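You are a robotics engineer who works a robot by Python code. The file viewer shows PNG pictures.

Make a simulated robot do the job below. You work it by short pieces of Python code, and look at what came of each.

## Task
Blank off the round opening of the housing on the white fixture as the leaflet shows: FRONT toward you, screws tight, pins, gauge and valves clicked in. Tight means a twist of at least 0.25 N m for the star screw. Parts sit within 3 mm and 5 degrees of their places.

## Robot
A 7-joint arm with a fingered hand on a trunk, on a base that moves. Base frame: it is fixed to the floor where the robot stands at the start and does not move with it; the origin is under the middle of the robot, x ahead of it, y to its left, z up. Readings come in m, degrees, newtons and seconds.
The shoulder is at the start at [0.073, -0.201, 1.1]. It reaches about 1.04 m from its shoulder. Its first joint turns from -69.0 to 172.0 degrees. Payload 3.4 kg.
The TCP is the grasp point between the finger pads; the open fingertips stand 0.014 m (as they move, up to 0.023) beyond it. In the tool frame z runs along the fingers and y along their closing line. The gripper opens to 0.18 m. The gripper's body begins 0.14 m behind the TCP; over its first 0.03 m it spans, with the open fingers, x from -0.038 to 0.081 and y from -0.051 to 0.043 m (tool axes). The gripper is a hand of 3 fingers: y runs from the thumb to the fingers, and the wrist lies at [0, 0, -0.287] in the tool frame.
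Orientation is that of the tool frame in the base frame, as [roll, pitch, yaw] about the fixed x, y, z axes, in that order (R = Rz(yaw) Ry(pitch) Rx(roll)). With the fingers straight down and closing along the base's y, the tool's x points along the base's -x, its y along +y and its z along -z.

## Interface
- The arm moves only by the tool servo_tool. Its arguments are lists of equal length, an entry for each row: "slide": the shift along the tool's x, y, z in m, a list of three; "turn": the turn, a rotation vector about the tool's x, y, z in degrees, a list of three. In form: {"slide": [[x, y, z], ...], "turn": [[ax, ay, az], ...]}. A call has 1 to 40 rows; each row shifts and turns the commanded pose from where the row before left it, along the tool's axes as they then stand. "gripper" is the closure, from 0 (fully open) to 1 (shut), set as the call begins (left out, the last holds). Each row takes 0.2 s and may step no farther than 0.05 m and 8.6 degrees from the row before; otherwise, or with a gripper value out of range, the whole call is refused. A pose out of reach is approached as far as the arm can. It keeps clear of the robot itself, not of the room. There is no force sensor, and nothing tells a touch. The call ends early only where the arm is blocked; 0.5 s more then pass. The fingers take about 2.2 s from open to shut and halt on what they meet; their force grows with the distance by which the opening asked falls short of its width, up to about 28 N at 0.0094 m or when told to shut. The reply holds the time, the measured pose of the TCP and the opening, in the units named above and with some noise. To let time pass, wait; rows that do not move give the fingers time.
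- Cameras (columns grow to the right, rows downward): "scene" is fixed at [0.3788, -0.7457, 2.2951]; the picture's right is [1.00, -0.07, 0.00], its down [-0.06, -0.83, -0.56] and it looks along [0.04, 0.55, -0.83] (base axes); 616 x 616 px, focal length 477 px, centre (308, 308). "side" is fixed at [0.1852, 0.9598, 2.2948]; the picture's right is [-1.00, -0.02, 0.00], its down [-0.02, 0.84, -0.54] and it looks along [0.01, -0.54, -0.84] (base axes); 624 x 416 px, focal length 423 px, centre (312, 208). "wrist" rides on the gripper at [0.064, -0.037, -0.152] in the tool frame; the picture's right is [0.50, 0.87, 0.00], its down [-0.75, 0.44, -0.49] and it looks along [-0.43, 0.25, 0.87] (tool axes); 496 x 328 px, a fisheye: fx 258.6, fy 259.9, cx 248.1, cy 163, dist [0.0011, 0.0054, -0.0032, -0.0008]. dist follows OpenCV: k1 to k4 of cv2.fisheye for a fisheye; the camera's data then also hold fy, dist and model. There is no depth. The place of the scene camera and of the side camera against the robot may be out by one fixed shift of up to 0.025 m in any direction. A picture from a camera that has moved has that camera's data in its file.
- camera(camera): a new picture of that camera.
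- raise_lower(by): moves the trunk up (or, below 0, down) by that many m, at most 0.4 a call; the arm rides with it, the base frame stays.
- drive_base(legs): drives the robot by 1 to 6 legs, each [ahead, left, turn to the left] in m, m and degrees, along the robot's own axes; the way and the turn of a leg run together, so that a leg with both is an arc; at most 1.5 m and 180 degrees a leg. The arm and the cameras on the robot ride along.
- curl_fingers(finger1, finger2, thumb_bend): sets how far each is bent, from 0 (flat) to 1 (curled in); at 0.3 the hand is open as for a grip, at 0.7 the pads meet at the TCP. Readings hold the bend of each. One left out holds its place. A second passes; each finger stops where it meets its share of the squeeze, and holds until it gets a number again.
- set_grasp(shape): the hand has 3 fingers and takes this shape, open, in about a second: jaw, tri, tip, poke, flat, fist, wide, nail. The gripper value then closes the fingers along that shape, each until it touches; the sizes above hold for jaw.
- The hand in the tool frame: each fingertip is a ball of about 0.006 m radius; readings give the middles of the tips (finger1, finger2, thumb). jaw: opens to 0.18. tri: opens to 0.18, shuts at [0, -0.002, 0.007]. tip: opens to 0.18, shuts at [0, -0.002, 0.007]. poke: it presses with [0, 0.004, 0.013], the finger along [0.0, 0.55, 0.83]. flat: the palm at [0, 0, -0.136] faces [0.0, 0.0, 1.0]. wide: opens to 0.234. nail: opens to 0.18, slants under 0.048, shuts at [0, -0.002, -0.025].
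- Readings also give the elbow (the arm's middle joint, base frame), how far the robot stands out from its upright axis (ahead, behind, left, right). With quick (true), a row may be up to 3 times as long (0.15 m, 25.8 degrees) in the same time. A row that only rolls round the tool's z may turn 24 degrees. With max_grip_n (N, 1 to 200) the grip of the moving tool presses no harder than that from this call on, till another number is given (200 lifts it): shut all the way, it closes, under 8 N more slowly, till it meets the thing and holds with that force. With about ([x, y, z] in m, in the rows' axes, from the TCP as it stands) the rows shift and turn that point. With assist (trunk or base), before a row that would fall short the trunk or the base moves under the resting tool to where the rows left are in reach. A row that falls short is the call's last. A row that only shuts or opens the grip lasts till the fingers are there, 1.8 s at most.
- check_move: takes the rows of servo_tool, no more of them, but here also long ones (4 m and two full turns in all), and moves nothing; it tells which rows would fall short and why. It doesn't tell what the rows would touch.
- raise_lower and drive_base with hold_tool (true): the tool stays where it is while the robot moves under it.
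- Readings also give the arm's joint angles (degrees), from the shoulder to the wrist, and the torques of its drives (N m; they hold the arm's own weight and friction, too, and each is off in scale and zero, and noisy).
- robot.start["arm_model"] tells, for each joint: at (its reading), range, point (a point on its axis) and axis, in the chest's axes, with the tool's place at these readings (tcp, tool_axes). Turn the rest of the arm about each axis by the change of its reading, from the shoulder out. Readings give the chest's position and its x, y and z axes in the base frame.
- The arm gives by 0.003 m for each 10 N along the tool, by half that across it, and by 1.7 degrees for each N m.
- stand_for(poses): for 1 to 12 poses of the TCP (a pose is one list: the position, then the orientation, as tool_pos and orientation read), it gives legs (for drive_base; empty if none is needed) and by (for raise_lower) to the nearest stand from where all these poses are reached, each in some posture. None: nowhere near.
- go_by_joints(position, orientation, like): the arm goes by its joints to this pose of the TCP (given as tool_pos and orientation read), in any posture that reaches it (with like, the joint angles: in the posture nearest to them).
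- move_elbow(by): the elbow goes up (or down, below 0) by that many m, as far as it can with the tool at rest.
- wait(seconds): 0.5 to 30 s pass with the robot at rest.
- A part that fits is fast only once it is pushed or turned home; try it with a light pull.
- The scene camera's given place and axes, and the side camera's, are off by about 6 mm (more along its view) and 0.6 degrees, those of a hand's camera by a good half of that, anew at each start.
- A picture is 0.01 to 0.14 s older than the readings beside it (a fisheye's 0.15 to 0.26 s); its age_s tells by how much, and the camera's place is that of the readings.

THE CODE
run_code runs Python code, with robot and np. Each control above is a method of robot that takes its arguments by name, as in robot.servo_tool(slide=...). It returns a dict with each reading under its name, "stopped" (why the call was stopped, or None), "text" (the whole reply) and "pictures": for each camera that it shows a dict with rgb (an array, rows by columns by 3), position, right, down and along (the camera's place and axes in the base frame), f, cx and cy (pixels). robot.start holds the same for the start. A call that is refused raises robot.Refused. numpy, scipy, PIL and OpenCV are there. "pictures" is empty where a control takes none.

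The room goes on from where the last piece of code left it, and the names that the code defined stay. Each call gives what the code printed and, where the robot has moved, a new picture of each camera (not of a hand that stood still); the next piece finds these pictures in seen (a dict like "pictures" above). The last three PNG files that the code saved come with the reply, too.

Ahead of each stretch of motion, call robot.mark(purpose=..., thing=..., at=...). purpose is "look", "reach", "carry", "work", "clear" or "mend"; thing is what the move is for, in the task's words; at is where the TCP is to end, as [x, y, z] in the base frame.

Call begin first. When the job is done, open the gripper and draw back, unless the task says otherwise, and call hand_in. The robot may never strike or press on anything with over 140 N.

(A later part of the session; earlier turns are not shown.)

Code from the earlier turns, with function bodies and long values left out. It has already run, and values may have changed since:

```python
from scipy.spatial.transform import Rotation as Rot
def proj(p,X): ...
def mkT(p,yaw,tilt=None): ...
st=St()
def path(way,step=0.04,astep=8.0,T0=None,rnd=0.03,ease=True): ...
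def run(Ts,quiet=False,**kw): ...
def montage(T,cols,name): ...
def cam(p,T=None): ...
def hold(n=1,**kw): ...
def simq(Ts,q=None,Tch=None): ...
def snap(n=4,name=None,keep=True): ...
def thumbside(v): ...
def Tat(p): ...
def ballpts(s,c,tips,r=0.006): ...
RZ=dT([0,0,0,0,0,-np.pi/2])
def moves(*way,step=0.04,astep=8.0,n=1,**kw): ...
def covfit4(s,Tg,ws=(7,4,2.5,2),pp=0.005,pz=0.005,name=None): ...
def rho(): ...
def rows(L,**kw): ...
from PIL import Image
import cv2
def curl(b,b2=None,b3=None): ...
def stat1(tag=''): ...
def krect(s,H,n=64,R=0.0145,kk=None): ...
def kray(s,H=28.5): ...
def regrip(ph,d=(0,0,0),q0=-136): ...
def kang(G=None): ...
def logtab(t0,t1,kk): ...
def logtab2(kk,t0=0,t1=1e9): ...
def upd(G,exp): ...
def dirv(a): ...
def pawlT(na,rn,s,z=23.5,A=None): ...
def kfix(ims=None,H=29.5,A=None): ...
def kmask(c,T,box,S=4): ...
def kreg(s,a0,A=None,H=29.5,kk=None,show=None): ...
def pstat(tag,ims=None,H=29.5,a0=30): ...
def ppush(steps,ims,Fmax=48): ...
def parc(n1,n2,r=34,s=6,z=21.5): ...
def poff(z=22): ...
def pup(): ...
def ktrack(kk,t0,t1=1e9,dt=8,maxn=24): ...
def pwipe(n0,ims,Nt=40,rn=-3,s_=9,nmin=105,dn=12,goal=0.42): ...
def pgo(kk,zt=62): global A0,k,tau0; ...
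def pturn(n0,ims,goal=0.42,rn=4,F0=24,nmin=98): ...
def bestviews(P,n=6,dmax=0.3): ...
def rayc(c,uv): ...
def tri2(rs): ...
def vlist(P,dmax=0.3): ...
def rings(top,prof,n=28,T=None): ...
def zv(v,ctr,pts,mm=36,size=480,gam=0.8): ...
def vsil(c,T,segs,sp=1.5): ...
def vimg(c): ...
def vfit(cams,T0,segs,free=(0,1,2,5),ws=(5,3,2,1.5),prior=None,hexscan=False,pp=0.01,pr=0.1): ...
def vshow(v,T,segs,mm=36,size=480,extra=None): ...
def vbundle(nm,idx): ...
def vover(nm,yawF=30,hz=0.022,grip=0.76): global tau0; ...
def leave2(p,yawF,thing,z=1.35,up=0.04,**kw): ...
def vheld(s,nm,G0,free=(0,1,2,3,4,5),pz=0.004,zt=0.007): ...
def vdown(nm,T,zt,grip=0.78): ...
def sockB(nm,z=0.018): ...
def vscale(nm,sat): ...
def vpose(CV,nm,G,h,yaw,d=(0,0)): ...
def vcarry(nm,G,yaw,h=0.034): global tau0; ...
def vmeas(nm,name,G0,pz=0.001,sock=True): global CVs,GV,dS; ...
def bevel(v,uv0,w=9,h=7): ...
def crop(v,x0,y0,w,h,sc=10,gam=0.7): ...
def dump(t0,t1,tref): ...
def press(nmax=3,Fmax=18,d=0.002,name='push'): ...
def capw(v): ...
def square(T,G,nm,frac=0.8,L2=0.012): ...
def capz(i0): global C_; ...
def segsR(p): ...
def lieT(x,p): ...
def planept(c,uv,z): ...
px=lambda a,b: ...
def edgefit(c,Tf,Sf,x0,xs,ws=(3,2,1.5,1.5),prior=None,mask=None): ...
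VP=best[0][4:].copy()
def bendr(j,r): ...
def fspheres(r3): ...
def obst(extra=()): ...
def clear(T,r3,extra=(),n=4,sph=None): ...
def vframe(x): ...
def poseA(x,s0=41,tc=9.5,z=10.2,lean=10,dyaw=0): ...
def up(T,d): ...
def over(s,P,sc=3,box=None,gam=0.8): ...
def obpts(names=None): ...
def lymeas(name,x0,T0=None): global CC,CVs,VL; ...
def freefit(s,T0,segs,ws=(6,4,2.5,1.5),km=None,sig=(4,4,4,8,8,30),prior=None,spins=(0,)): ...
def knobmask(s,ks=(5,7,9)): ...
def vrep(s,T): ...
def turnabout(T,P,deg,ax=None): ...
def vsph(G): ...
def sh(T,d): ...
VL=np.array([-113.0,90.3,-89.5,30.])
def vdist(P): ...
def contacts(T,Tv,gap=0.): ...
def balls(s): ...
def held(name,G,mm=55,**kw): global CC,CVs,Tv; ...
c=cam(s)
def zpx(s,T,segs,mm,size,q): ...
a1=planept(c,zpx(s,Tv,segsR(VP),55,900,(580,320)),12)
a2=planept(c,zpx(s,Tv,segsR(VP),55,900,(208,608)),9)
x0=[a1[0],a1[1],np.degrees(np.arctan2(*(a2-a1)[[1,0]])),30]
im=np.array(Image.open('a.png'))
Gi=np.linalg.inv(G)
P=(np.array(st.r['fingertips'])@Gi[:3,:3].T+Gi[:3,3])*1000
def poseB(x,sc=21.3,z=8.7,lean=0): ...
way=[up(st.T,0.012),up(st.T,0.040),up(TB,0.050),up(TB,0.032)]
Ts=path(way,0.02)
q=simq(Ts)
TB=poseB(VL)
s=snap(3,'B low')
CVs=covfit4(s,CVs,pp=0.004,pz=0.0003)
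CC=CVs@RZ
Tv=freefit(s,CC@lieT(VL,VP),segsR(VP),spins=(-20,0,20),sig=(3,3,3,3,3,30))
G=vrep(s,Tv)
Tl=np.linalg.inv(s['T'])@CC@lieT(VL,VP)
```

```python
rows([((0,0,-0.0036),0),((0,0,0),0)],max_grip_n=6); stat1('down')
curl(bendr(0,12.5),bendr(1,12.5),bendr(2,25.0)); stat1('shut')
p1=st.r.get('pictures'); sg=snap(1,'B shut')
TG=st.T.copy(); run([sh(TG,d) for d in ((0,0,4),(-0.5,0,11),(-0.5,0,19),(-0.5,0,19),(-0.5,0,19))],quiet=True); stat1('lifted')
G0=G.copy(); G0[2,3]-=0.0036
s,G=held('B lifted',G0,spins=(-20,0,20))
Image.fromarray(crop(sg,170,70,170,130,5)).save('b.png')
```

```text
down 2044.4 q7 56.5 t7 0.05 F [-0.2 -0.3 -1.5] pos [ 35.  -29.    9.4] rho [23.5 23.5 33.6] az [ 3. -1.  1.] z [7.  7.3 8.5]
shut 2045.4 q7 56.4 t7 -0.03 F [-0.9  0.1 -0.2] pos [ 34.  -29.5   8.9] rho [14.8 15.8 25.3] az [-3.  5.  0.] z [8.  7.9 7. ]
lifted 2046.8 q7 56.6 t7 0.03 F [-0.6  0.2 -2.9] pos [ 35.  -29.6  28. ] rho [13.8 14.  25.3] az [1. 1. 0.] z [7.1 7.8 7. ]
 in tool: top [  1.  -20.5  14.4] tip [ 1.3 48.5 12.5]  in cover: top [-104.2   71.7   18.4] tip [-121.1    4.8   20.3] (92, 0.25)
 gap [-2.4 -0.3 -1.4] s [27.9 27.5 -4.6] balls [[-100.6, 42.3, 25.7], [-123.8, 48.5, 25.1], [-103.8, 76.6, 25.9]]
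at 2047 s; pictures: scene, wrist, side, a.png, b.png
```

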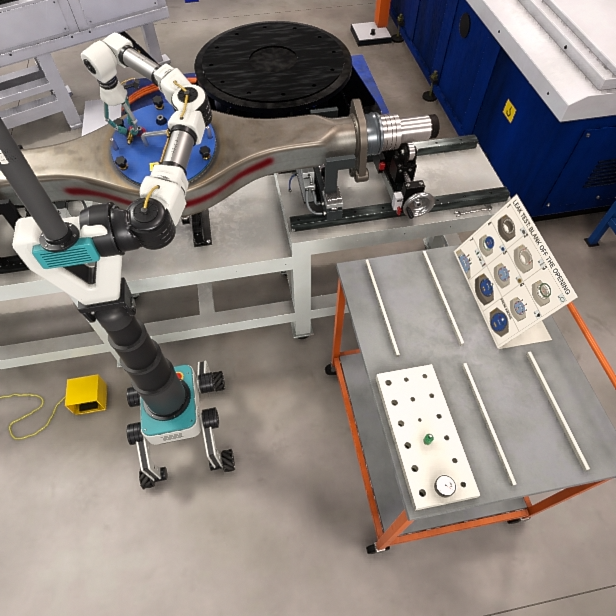

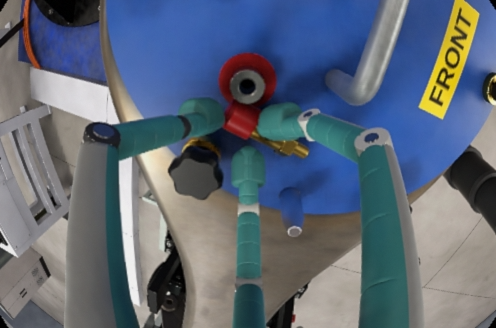

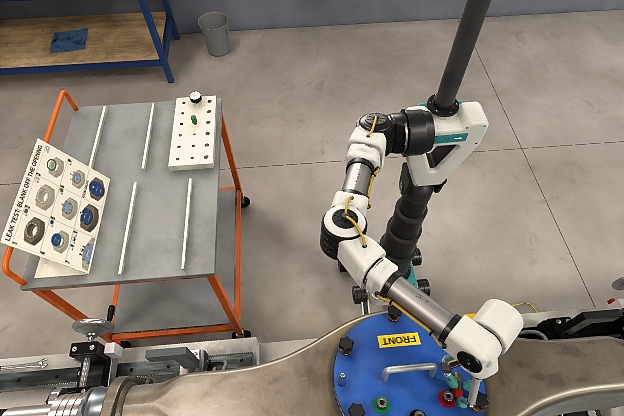

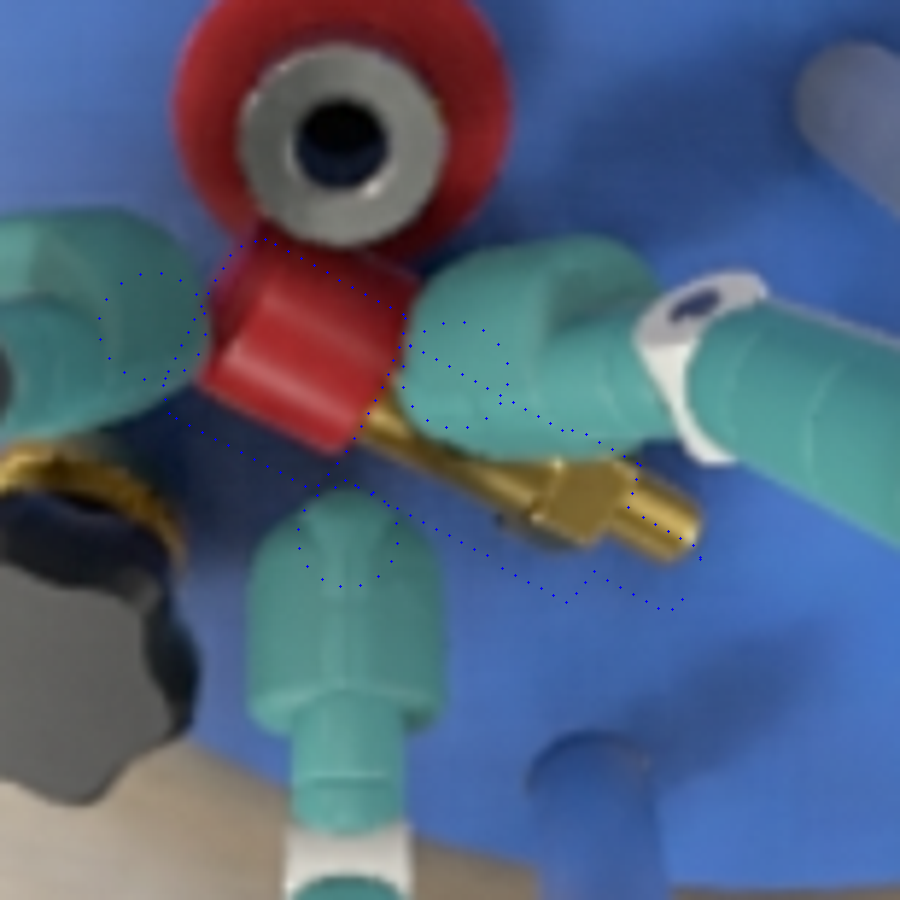

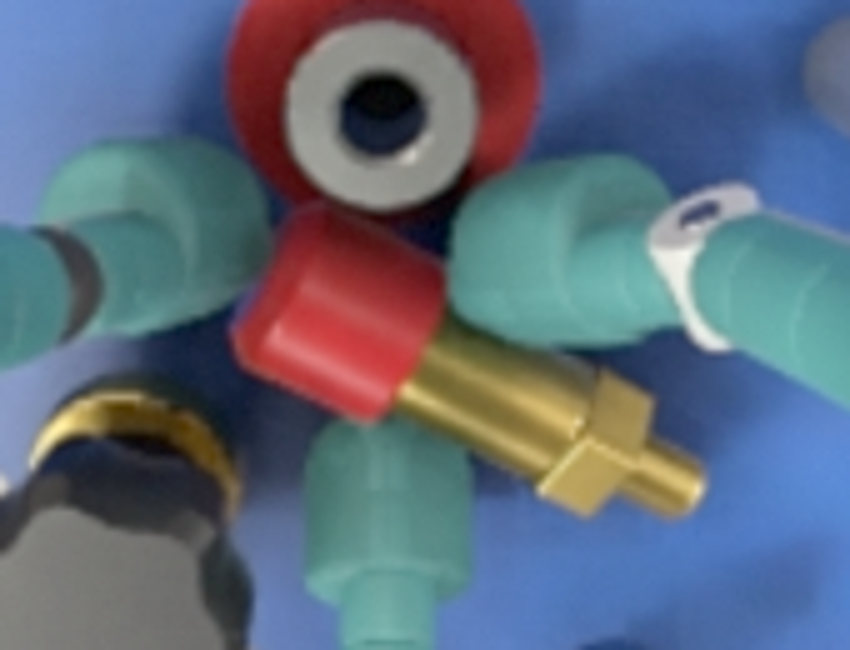

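```python
curl(bendr(0,23),bendr(1,23),bendr(2,35)); hold(1,quiet=True); stat1()
Tsh=freefit(sg,CC@lieT(VL,VP),segsR(VP),spins=(-20,0,20),sig=(3,3,3,3,3,30)); print('at shut:'); Gs=vrep(sg,Tsh); Gi=np.linalg.inv(Gs); P=(np.array(sg['rd']['fingertips'])@Gi[:3,:3].T+Gi[:3,3])*1000; print(' gap',(vdist(P)-6).round(1),'s',(-P[:,2]).round(1),np.hypot(P[:,0],P[:,1]).round(1))
s,G=lymeas('B again',[-103,71,-102,30])
Tv=freefit(s,CC@lieT(VL,VP),segsR(VP),spins=(-20,0,20),sig=(3,3,3,3,3,30)); G=vrep(s,Tv); print(balls(s))
montage([vshow(sg,Tsh,segsR(VP),55,900,ballpts(sg,cam(sg),sg['rd']['fingertips'])),vshow(s,Tv,segsR(VP),55,900,ballpts(s,cam(s),st.r['fingertips']))],2,'a.png')
```

```text
2048.2 q7 56.5 t7 0.04 F [-0.5  0.3 -1.5] pos [ 34.7 -29.   28.2] rho [24.  24.  35.8] az [-0.  1.  0.] z [7.2 7.1 6.7]
at shut:
 in tool: top [ -0.4 -19.    4.1] tip [-0.4 50.   6.3]  in cover: top [-105.3   70.6    9.8] tip [-122.7    3.8    7.5] (186, 0.25)
 gap [-1.  -0.7  0.2] s [25.7 25.9 -6.2] [13.9 14.2  3.1]
  cover [2.7 0.6 0.7] turn -0.74 n [70, 9, 0] med 0.09
lies [-101.9   69.6 -105.1   30. ] (199, 0.39)
 top in tool [  3.7 -19.1  21.4] tip [ 2.9 49.8 26.1]
 in tool: top [  3.3 -19.1  22.6] tip [ 3.5 49.9 24.6]  in cover: top [-102.3   69.7   11.9] tip [-119.4    2.9    9.8] (202, 0.24)
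[[-93.1, 35.2, 27.2], [-133.5, 46.0, 27.4], [-101.0, 86.7, 27.8]]
at 2048 s; pictures: scene, wrist, side, a.png
```

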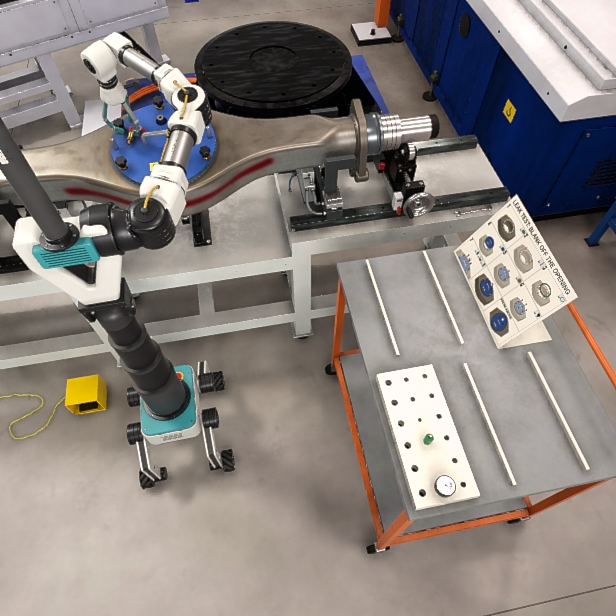

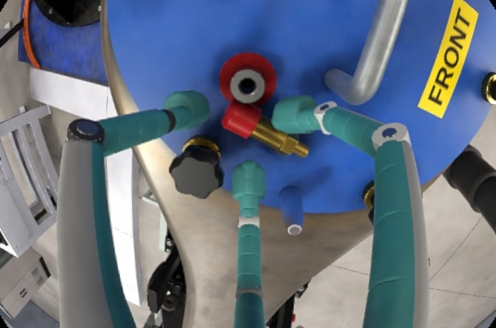

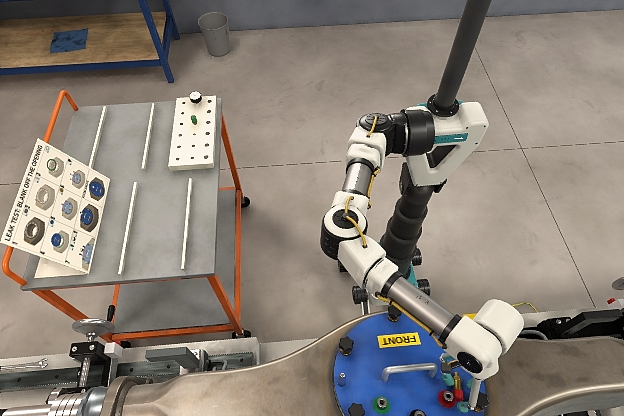

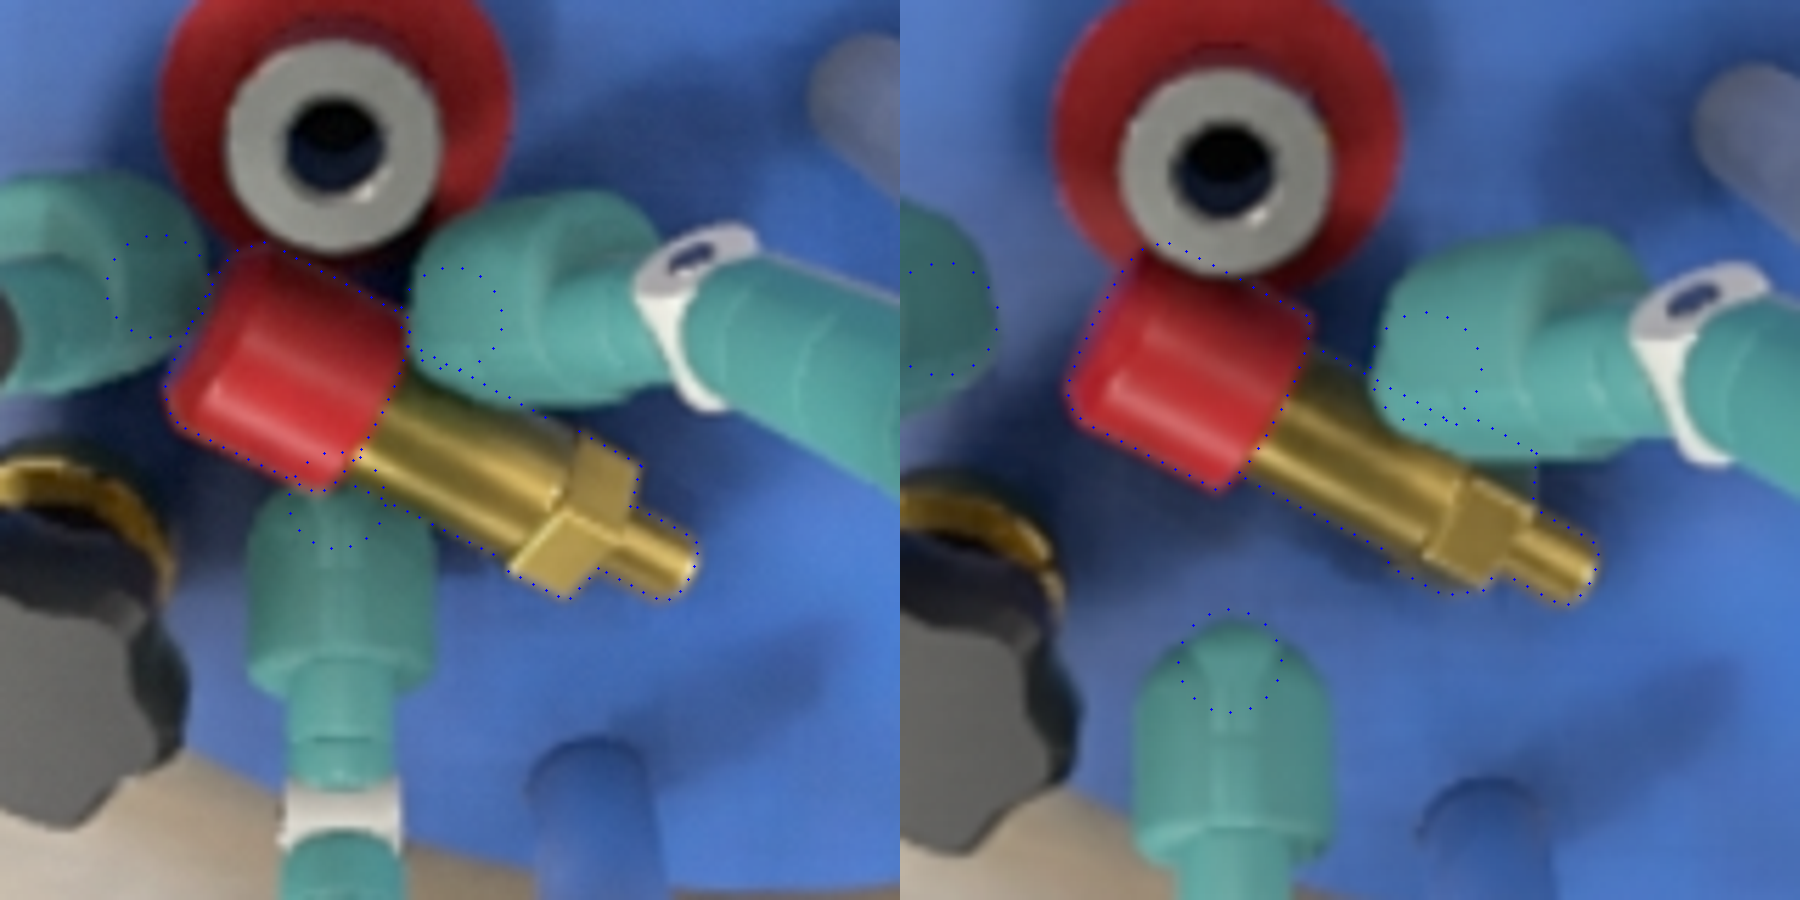

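```python
Gt=G.copy(); p=(G@[0,0,-0.028,1])[:3]; d=np.array([p[0],G[1,3]+0.0215,p[2]-0.007+0.0022]); TB=st.T@Tat(d); print(d*1000,clear(TB,rho()))
run([up(TB,0.010),up(TB,0.004),TB,TB],quiet=True); stat1('down'); G0=Tat(-d)@G
hold(6,gripper=0.98,max_grip_n=8,quiet=True); stat1('shut'); sg=snap(1,'B shut2')
TG=st.T.copy(); run([sh(TG,d) for d in ((0,0,2),(-0.3,0,6),(-0.5,0,12),(-0.5,0,18),(-0.5,0,18),(-0.5,0,18))],quiet=True); stat1('lifted')
s,G=held('B lifted2',G0,spins=(-20,0,20))
Image.fromarray(crop(sg,170,70,170,130,5)).save('b.png')
```

```text
[ 3.3939  2.4373 18.6227] [(2.9, 'cover', 30), (4.8, 'hfoot', 7), (7.3, 'hbar', 7), (10.5, 'sock red', 32)]
down 2049.3 q7 56.7 t7 0.03 F [-0.3 -0.3 -1. ] pos [ 37.3 -31.2  10.3] rho [24.  24.  35.8] az [-0.  1.  0.] z [7.2 7.1 6.7]
shut 2052.0 q7 56.3 t7 0.0 F [ 0.   3.9 24.4] pos [ 34.6 -30.9  23.4] rho [5.7 2.3 9.9] az [ -11. -312.    0.] z [4.1 3.3 4.2]
lifted 2053.8 q7 56.7 t7 0.01 F [-0.6  0.4 -2.9] pos [ 36.8 -31.1  28.1] rho [7.4 8.1 7.6] az [-3.  3. -3.] z [7.2 6.6 6.8]
 in tool: top [  0.1 -25.1   4. ] tip [ 8.2 42.1 -9.4]  in cover: top [-102.5   74.5   28.9] tip [-111.5    7.4   42.3] (30, 0.18)
 gap [ -5.6  -1.6 -10.4] s [27.8 26.7 16.4] balls [[-103.3, 45.4, 25.7], [-116.7, 48.4, 26.3], [-107.3, 57.7, 26.1]]
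at 2054 s; pictures: scene, wrist, side, a.png, b.png
```

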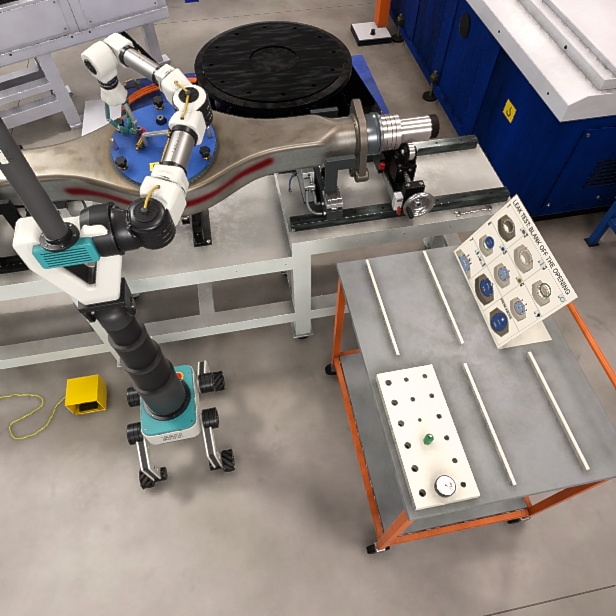

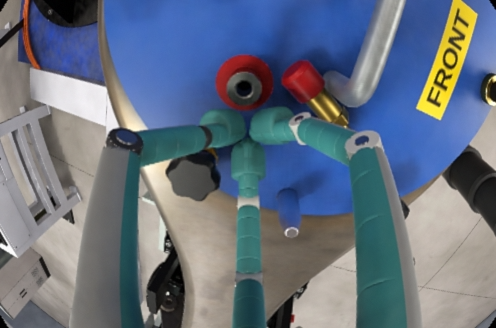

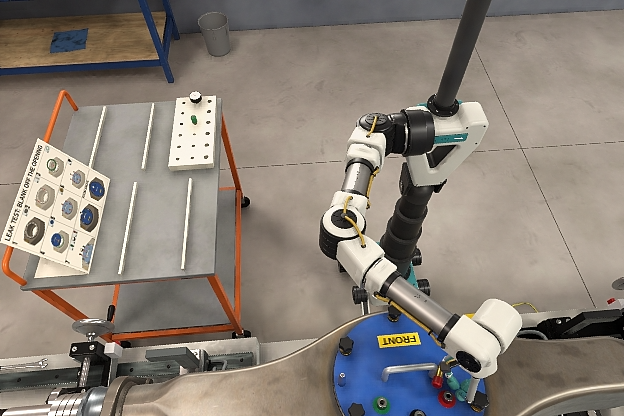

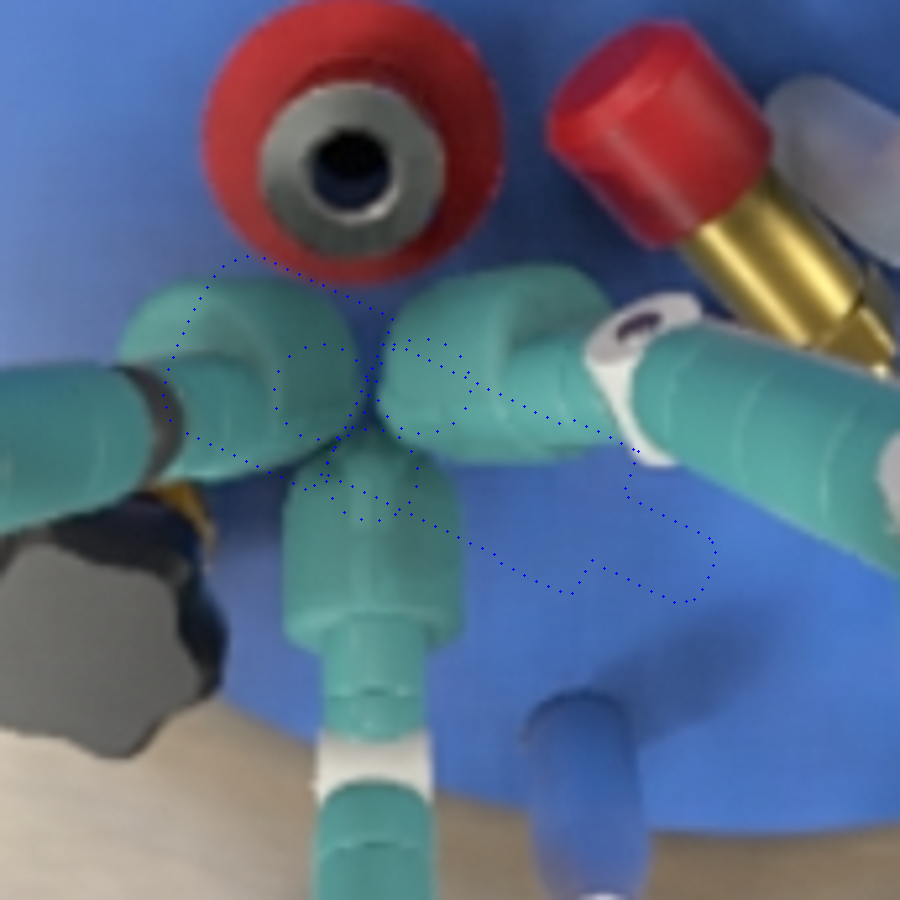

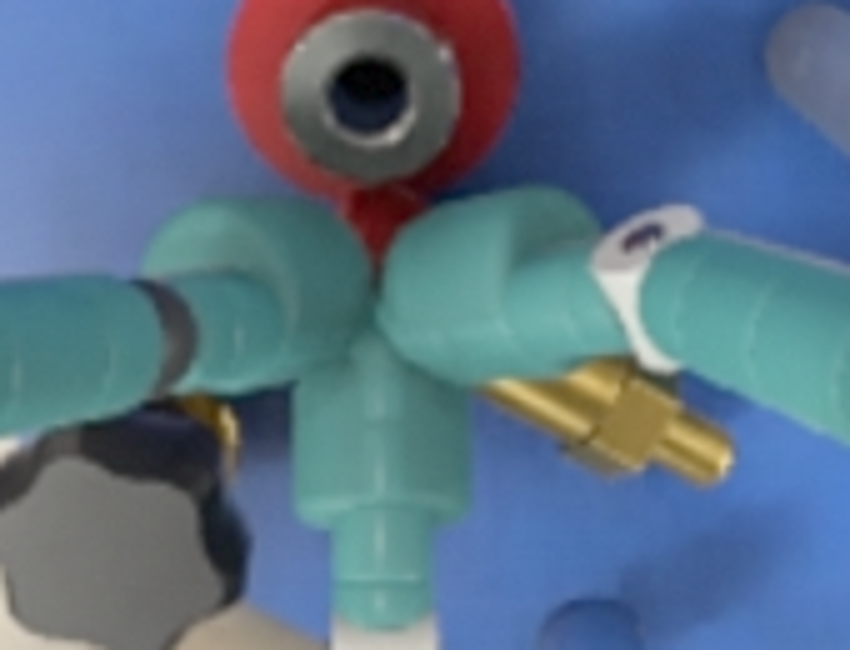

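```python
c=cam(s); a1=planept(c,zpx(s,Tv,segsR(VP),55,900,(620,85)),12); a2=planept(c,zpx(s,Tv,segsR(VP),55,900,(850,330)),10); print(a1,a2,np.linalg.norm(a1-a2))
s,G=lymeas('ly4',[a1[0],a1[1],np.degrees(np.arctan2(*(a2-a1)[[1,0]])),30])
N_=[r for r in st.log if r.get('shape')=='nail']
for r in N_[:40:2]: print(r['time_s'],r['grip_width'],r['bend'],(np.array(r['fingertips'])*1000).round(0).tolist())
iv=[i for i,v in enumerate(st.views) if 'rd' in v and v['rd'].get('shape')=='nail']; print([(i,st.views[i]['name'],st.views[i]['rd']['fingertips'][2]) for i in iv[:14]])
montage([cv2.resize(thumbside(st.views[i]).astype(np.uint8),None,fx=1.3,fy=1.3) for i in iv[:3]],3,'b.png')
```

```text
[-61.2689  30.6585  12.    ] [-83.8195 -13.04    10.    ] 49.21475976568815
  cover [ 1.3 -0.2  1.7] turn -0.73 n [72, 13, 0] med 0.08
lies [ -59.9   33.6 -119.8   30. ] (185, 0.2)
 top in tool [51.5  3.9 19.9] tip [33.4 70.3 24.5]
350.4 0.0429 [0.66, 0.65, 0.48] [[23.0, 15.0, -25.0], [-24.0, 14.0, -25.0], [0.0, -27.0, -25.0]]
353.2 0.0419 [0.65, 0.65, 0.48] [[23.0, 14.0, -25.0], [-24.0, 14.0, -25.0], [-1.0, -27.0, -24.0]]
354.5 0.0419 [0.65, 0.65, 0.48] [[23.0, 14.0, -25.0], [-24.0, 14.0, -25.0], [-0.0, -27.0, -25.0]]
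355.5 0.0429 [0.65, 0.65, 0.48] [[23.0, 14.0, -25.0], [-24.0, 14.0, -25.0], [0.0, -27.0, -25.0]]
358.7 0.0291 [0.69, 0.69, 0.48] [[18.0, 11.0, -25.0], [-18.0, 10.0, -25.0], [1.0, -20.0, -25.0]]
366.7 0.028 [0.69, 0.7, 0.48] [[17.0, 11.0, -25.0], [-18.0, 10.0, -25.0], [1.0, -20.0, -25.0]]
369.6 0.0276 [0.7, 0.71, 0.48] [[17.0, 10.0, -27.0], [-16.0, 10.0, -26.0], [1.0, -18.0, -26.0]]
373.1 0.0425 [0.65, 0.65, 0.48] [[24.0, 14.0, -25.0], [-23.0, 14.0, -25.0], [-0.0, -27.0, -25.0]]
381.0 0.0428 [0.65, 0.65, 0.48] [[24.0, 14.0, -25.0], [-23.0, 14.0, -25.0], [-0.0, -27.0, -25.0]]
382.7 0.031 [0.7, 0.69, 0.48] [[18.0, 10.0, -26.0], [-18.0, 10.0, -27.0], [-0.0, -20.0, -27.0]]
387.4 0.0295 [0.7, 0.69, 0.48] [[18.0, 10.0, -26.0], [-18.0, 10.0, -25.0], [-0.0, -20.0, -27.0]]
393.8 0.0291 [0.7, 0.7, 0.48] [[19.0, 9.0, -25.0], [-18.0, 10.0, -25.0], [-0.0, -19.0, -25.0]]
396.9 0.0423 [0.65, 0.66, 0.48] [[24.0, 14.0, -25.0], [-23.0, 13.0, -25.0], [-0.0, -27.0, -25.0]]
405.4 0.0423 [0.65, 0.66, 0.48] [[24.0, 14.0, -25.0], [-23.0, 13.0, -25.0], [-0.0, -27.0, -25.0]]
407.5 0.0423 [0.65, 0.65, 0.48] [[24.0, 14.0, -25.0], [-24.0, 14.0, -25.0], [0.0, -26.0, -26.0]]
410.7 0.0287 [0.7, 0.69, 0.48] [[18.0, 10.0, -26.0], [-19.0, 10.0, -25.0], [-1.0, -19.0, -25.0]]
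419.0 0.0287 [0.7, 0.69, 0.48] [[18.0, 10.0, -25.0], [-18.0, 11.0, -24.0], [-1.0, -19.0, -25.0]]
421.5 0.0277 [0.7, 0.7, 0.48] [[17.0, 10.0, -27.0], [-17.0, 9.0, -26.0], [0.0, -18.0, -27.0]]
425.3 0.0426 [0.65, 0.65, 0.48] [[24.0, 14.0, -25.0], [-24.0, 13.0, -25.0], [0.0, -28.0, -24.0]]
433.8 0.0432 [0.65, 0.65, 0.48] [[24.0, 14.0, -25.0], [-24.0, 13.0, -25.0], [-0.0, -27.0, -25.0]]
[(166, 'nail over w3', [0.0001, -0.0273, -0.0252]), (167, 'nail over w3', [-0.0008, -0.0272, -0.024]), (168, 'nail at w3', [0.0001, -0.0268, -0.0253]), (169, 'nail grip w3', [0.0007, -0.0204, -0.0259]), (170, 'w lifted', [0.0006, -0.0195, -0.0254]), (171, 'w raised', [0.0006, -0.0195, -0.0254]), (172, 'w high', [0.0006, -0.0195, -0.0254]), (173, 'w low', [0.0006, -0.0195, -0.0254]), (174, 'w down', [0.0008, -0.0178, -0.0262]), (175, 'w released', [-0.0001, -0.0269, -0.0248]), (176, 'over w4', [-0.0001, -0.0269, -0.0248]), (177, 'at w4', [-0.0001, -0.0269, -0.0248]), (178, 'grip w', [-0.0002, -0.0205, -0.0268]), (179, 'w lifted', [-0.0001, -0.0202, -0.0268])]
at 2054 s; pictures: a.png, b.png
```

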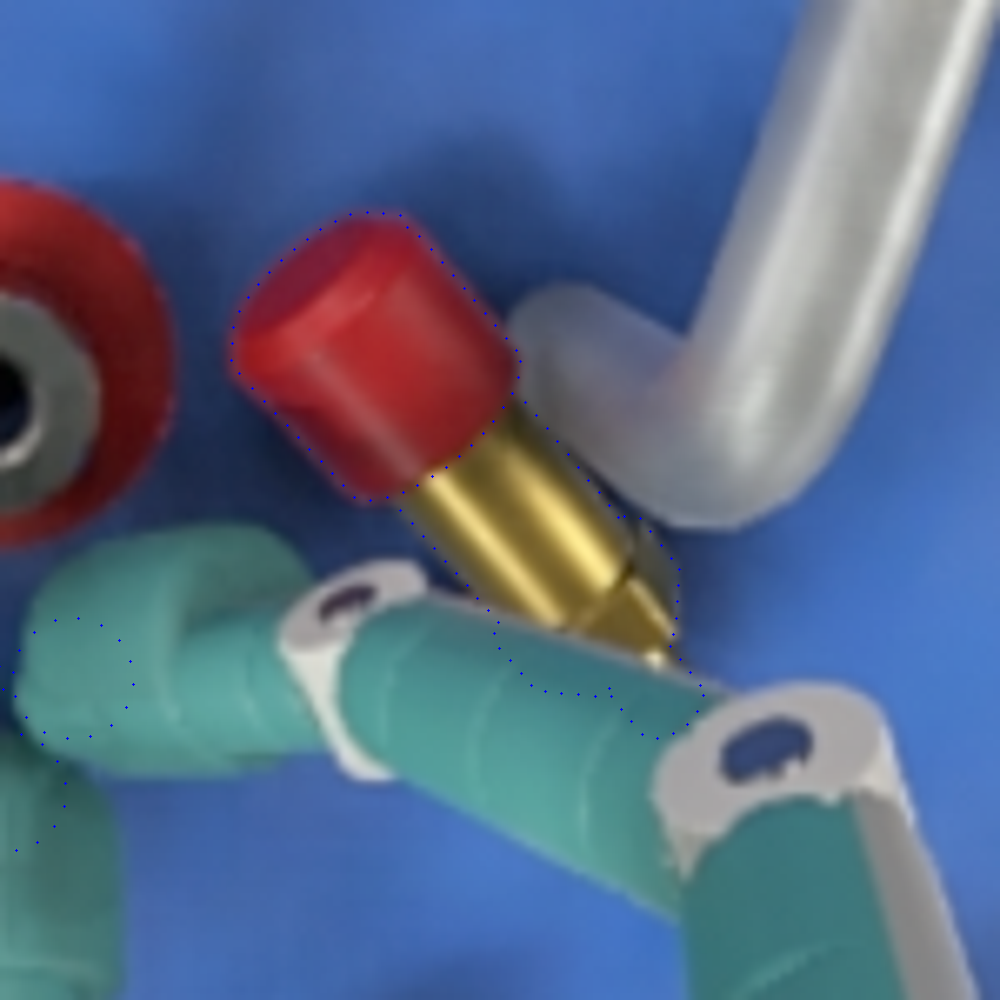

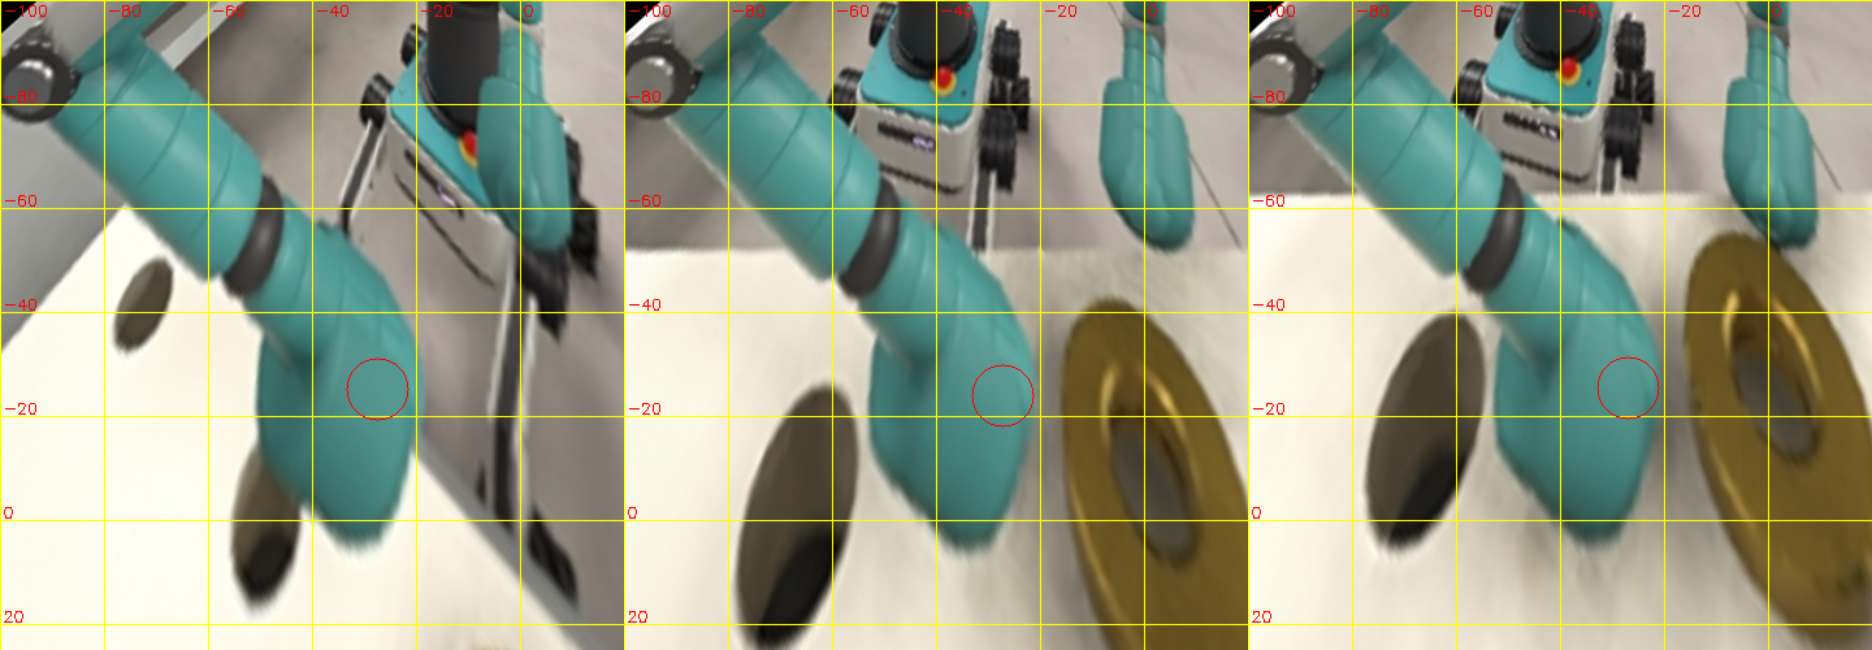

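```python
Tv=CC@lieT(VL,VP); res=[]
_ob=obst
def obst(extra=()):
    O=[o for o in _ob() if o[0] not in('hfoot','hbar')]
    O+=[('hfoot',np.array([x,0.]),6.8,0,42) for x in (-60,60)]+[('hbend',np.array([x,0.]),6.8,38,51) for x in (-56,56)]+[('hbar',np.array([x,0.]),6.8,42,56) for x in range(-50,51,5)]
    return O+list(extra)
for dy in (-6,-3,0,3,6):
    for s0 in np.arange(27,38,1.):
      for tc in np.arange(1,9,1.):
        T=poseA(VL,s0=s0,tc=tc,lean=0,dyaw=dy,z=6.3); c0=contacts(T,Tv); c1=contacts(T,Tv,2.5); c2=contacts(T,Tv,-2.3)
        if np.isnan(c0).any() or np.isnan(c1).any() or np.isnan(c2).any(): continue
        if not(47<c2[1,1]<52 and 8<c2[0,1]<17.5 and 28<c2[2,1]<37 and c0[1,1]<54.5): continue
        ro=c1[:,0]+[3,3,2]
        cl=[x for x in clear(T,c2[:,0],n=3)+sum([clear(up(T,h),ro,n=3) for h in (0,0.01,0.02,0.03,0.04)],[]) if x[1]!='cover']; res.append((min(cl),dy,s0,tc,c0.round(0).tolist(),ro.round(0).tolist(),c2.round(1).tolist()))
res.sort(key=lambda r:-r[0][0])
for r in res[:8]: print(r)
```

```text
((8.1, 'hfoot', 15), 3, np.float64(32.0), np.float64(2.0), [[32.0, 4.0], [26.0, 54.0], [16.0, 33.0]], [40.0, 32.0, 21.0], [[26.5, 8.8], [21.2, 50.2], [13.8, 33.1]])
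((7.2, 'hfoot', 15), 0, np.float64(29.0), np.float64(2.0), [[29.0, 5.0], [28.0, 54.0], [16.0, 29.0]], [37.0, 35.0, 20.0], [[24.0, 8.7], [23.0, 49.3], [13.5, 29.4]])
((6.7, 'hfoot', 15), 6, np.float64(34.0), np.float64(3.0), [[33.0, 4.0], [22.0, 52.0], [17.0, 36.0]], [42.0, 29.0, 22.0], [[27.2, 9.5], [17.8, 48.7], [14.8, 35.9]])
((6.4, 'hfoot', 0), 3, np.float64(32.0), np.float64(3.0), [[30.0, 6.0], [24.0, 52.0], [17.0, 33.0]], [38.0, 31.0, 22.0], [[24.5, 10.6], [19.2, 48.5], [14.8, 33.2]])
((6.4, 'hfoot', 0), 6, np.float64(35.0), np.float64(3.0), [[33.0, 5.0], [22.0, 53.0], [17.0, 37.0]], [42.0, 29.0, 22.0], [[27.2, 10.5], [18.0, 49.9], [14.8, 36.9]])
((5.8, 'hfoot', 0), 0, np.float64(30.0), np.float64(3.0), [[27.0, 7.0], [26.0, 53.0], [17.0, 30.0]], [35.0, 33.0, 22.0], [[22.2, 11.2], [21.0, 48.5], [14.5, 30.4]])
((5.7, 'hfoot', 15), 6, np.float64(33.0), np.float64(3.0), [[33.0, 3.0], [22.0, 51.0], [17.0, 35.0]], [42.0, 29.0, 22.0], [[27.2, 8.5], [17.8, 47.7], [14.8, 34.9]])
((5.5, 'hfoot', 15), 0, np.float64(29.0), np.float64(3.0), [[27.0, 6.0], [26.0, 52.0], [17.0, 29.0]], [35.0, 34.0, 22.0], [[22.2, 10.2], [21.0, 47.5], [14.5, 29.4]])
at 2054 s; pictures: none, as the robot has not moved
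```

```python
pa=dict(s0=32,tc=2.7,lean=0,dyaw=2,z=6.3); TA=poseA(VL,**pa); print(contacts(TA,Tv).round(1).tolist(),contacts(TA,Tv,-2.3).round(1).tolist())
way=[up(st.T,0.030),up(TA,0.066),up(TA,0.045)]; Ts=path(way,0.025); print(min(clear(T,(33,33,33),n=1) for T in Ts[1:]),simq(Ts)[-1].round(0))
robot.mark(purpose='mend',thing='red valve',at=[round(float(x),3) for x in TA[:3,3]])
run([up(st.T,0.012)],quiet=True); moves(*way,step=0.025,gripper=0.70,max_grip_n=200,n=1)
curl(bendr(0,38),bendr(1,32),bendr(2,22)); tau0=np.array(st.r['joint torques'])
s,G=lymeas('A3 hover',VL); TA=poseA(VL,**pa); print(rho(),[clear(up(TA,h),rho(),n=2) for h in (0.005,0.02)])
if edgefit.info[1]<0.35:
    run([up(TA,d) for d in (0.034,0.022,0.012,0.005,0.005,0.005)],quiet=True); stat1()
    s=snap(3,'A3 low'); CVs=covfit4(s,CVs,pp=0.004,pz=0.0003); CC=CVs@RZ
    Tv=freefit(s,CC@lieT(VL,VP),segsR(VP),spins=(-20,0,20),sig=(3,3,1.5,3,3,30)); G=vrep(s,Tv); print(balls(s),contacts(up(s['T'],-0.005),Tv,-2.3).round(1).tolist())
    Image.fromarray(vshow(s,Tv,segsR(VP),55,900,ballpts(s,cam(s),st.r['fingertips']))).save('a.png')
```

```text
[[29.2, 6.6], [25.0, 53.5], [16.8, 33.0]] [[24.2, 11.0], [20.5, 49.7], [14.2, 32.9]]
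[(8.8, 'hbar', 1)] [105.  37. -93.  82. -89.  89. -16.   0.   0.  -0.   1.]
  cover [2.  1.4 0.8] turn -0.6 n [101, 13, 11] med 0.05
lies [ -59.3   33.8 -120.6   30. ] (184, 0.29)
 top in tool [32.4 -2.9 46. ] tip [-36.3  -6.2  50.9]
[38.2 33.1 21.1] [[(5.3, 'cover', 30), (15.1, 'hbar', 3)], [(10.7, 'hbar', 3), (10.9, 'hbar', 3)]]
 2059.9 q7 -15.6 t7 0.07 F [-0.1 -0.3  0.8] pos [ 68.9 -75.2  12.4] rho [38.2 33.1 21.1] az [0. 0. 1.] z [6.6 6.9 6.9]
  cover [ 0.9 -0.1 -0.7] turn -0.6 n [76, 0, 11] med 0.05
 in tool: top [31.7  0.2  6.2] tip [-37.1  -2.1  11.1]  in cover: top [-59.5  33.8  13.6] tip [-94.2 -25.7   8.8] (244, 0.16)
[[-42.2, 26.0, 13.3], [-74.0, -27.1, 13.1], [-93.1, 16.4, 12.9]] [[28.8, 6.7], [24.5, 52.7], [12.8, 32.4]]
at 2060 s; pictures: scene, wrist, side, a.png
```

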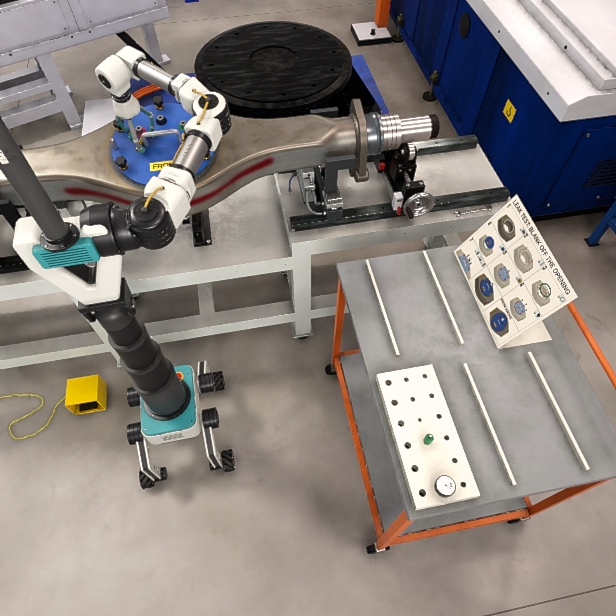

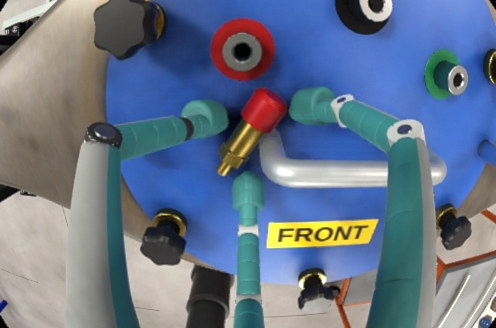

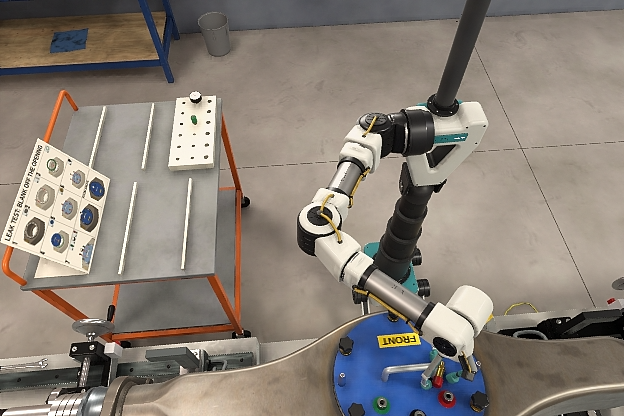

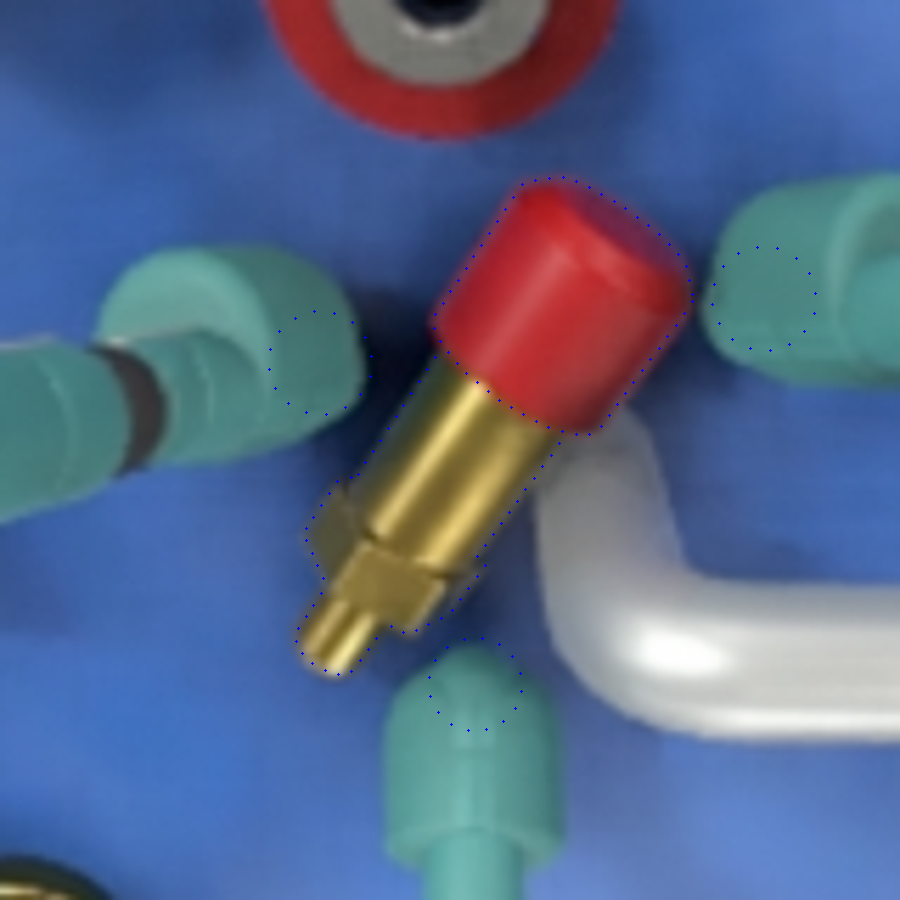

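```python
o,a_,rt=vframe(VL)
rows([(np.r_[rt[:2]*0.001,-0.0045],0),((0,0,-0.0032),0),((0,0,0),0),((0,0,0),0)],max_grip_n=10); stat1('down'); G0=np.linalg.inv(st.T)@Tv; G0[2,3]+=0.0008
curl(bendr(0,24),bendr(1,20),bendr(2,11.5)); stat1('shut'); sg=snap(1,'A3 shut')
TG=st.T.copy(); run([sh(TG,np.r_[-rt[:2]*a,b]) for a,b in ((0.3,6),(1,14),(1.5,19),(1.5,19),(1.5,19))],quiet=True); stat1('lifted')
s,G=held('A3 lifted',G0,spins=(-20,0,20))
Image.fromarray(crop(sg,170,70,170,130,5)).save('b.png')
```

```text
down 2060.7 q7 -15.7 t7 0.01 F [-0.  -0.1 -0.6] pos [ 71.5 -76.4   4.3] rho [38.2 33.1 21.1] az [0. 0. 1.] z [6.6 6.9 6.9]
shut 2061.7 q7 -15.7 t7 0.02 F [-1.5  0.4 -0.1] pos [ 71.1 -76.3   4.6] rho [25.5 21.3 13.5] az [ 4. -3.  1.] z [8.3 8.9 8.3]
lifted 2063.2 q7 -15.4 t7 0.07 F [-0.4  0.3 -0.7] pos [ 71.  -77.7  22.8] rho [24.4 20.   9.4] az [ 0. -1.  3.] z [8.2 6.8 7.5]
 in tool: top [27.9 -3.5 16.9] tip [-41.1  -3.9  19. ]  in cover: top [-63.7  31.2  12.8] tip [-96.7 -29.4  10.9] (167, 0.19)
 gap [ 0.4  1.8 -3.2] s [ 6.4 44.7 27.1] balls [[-53.1, 17.8, 21.6], [-73.0, -15.0, 23.1], [-81.8, 9.9, 22.3]]
at 2063 s; pictures: scene, wrist, side, a.png, b.png
```

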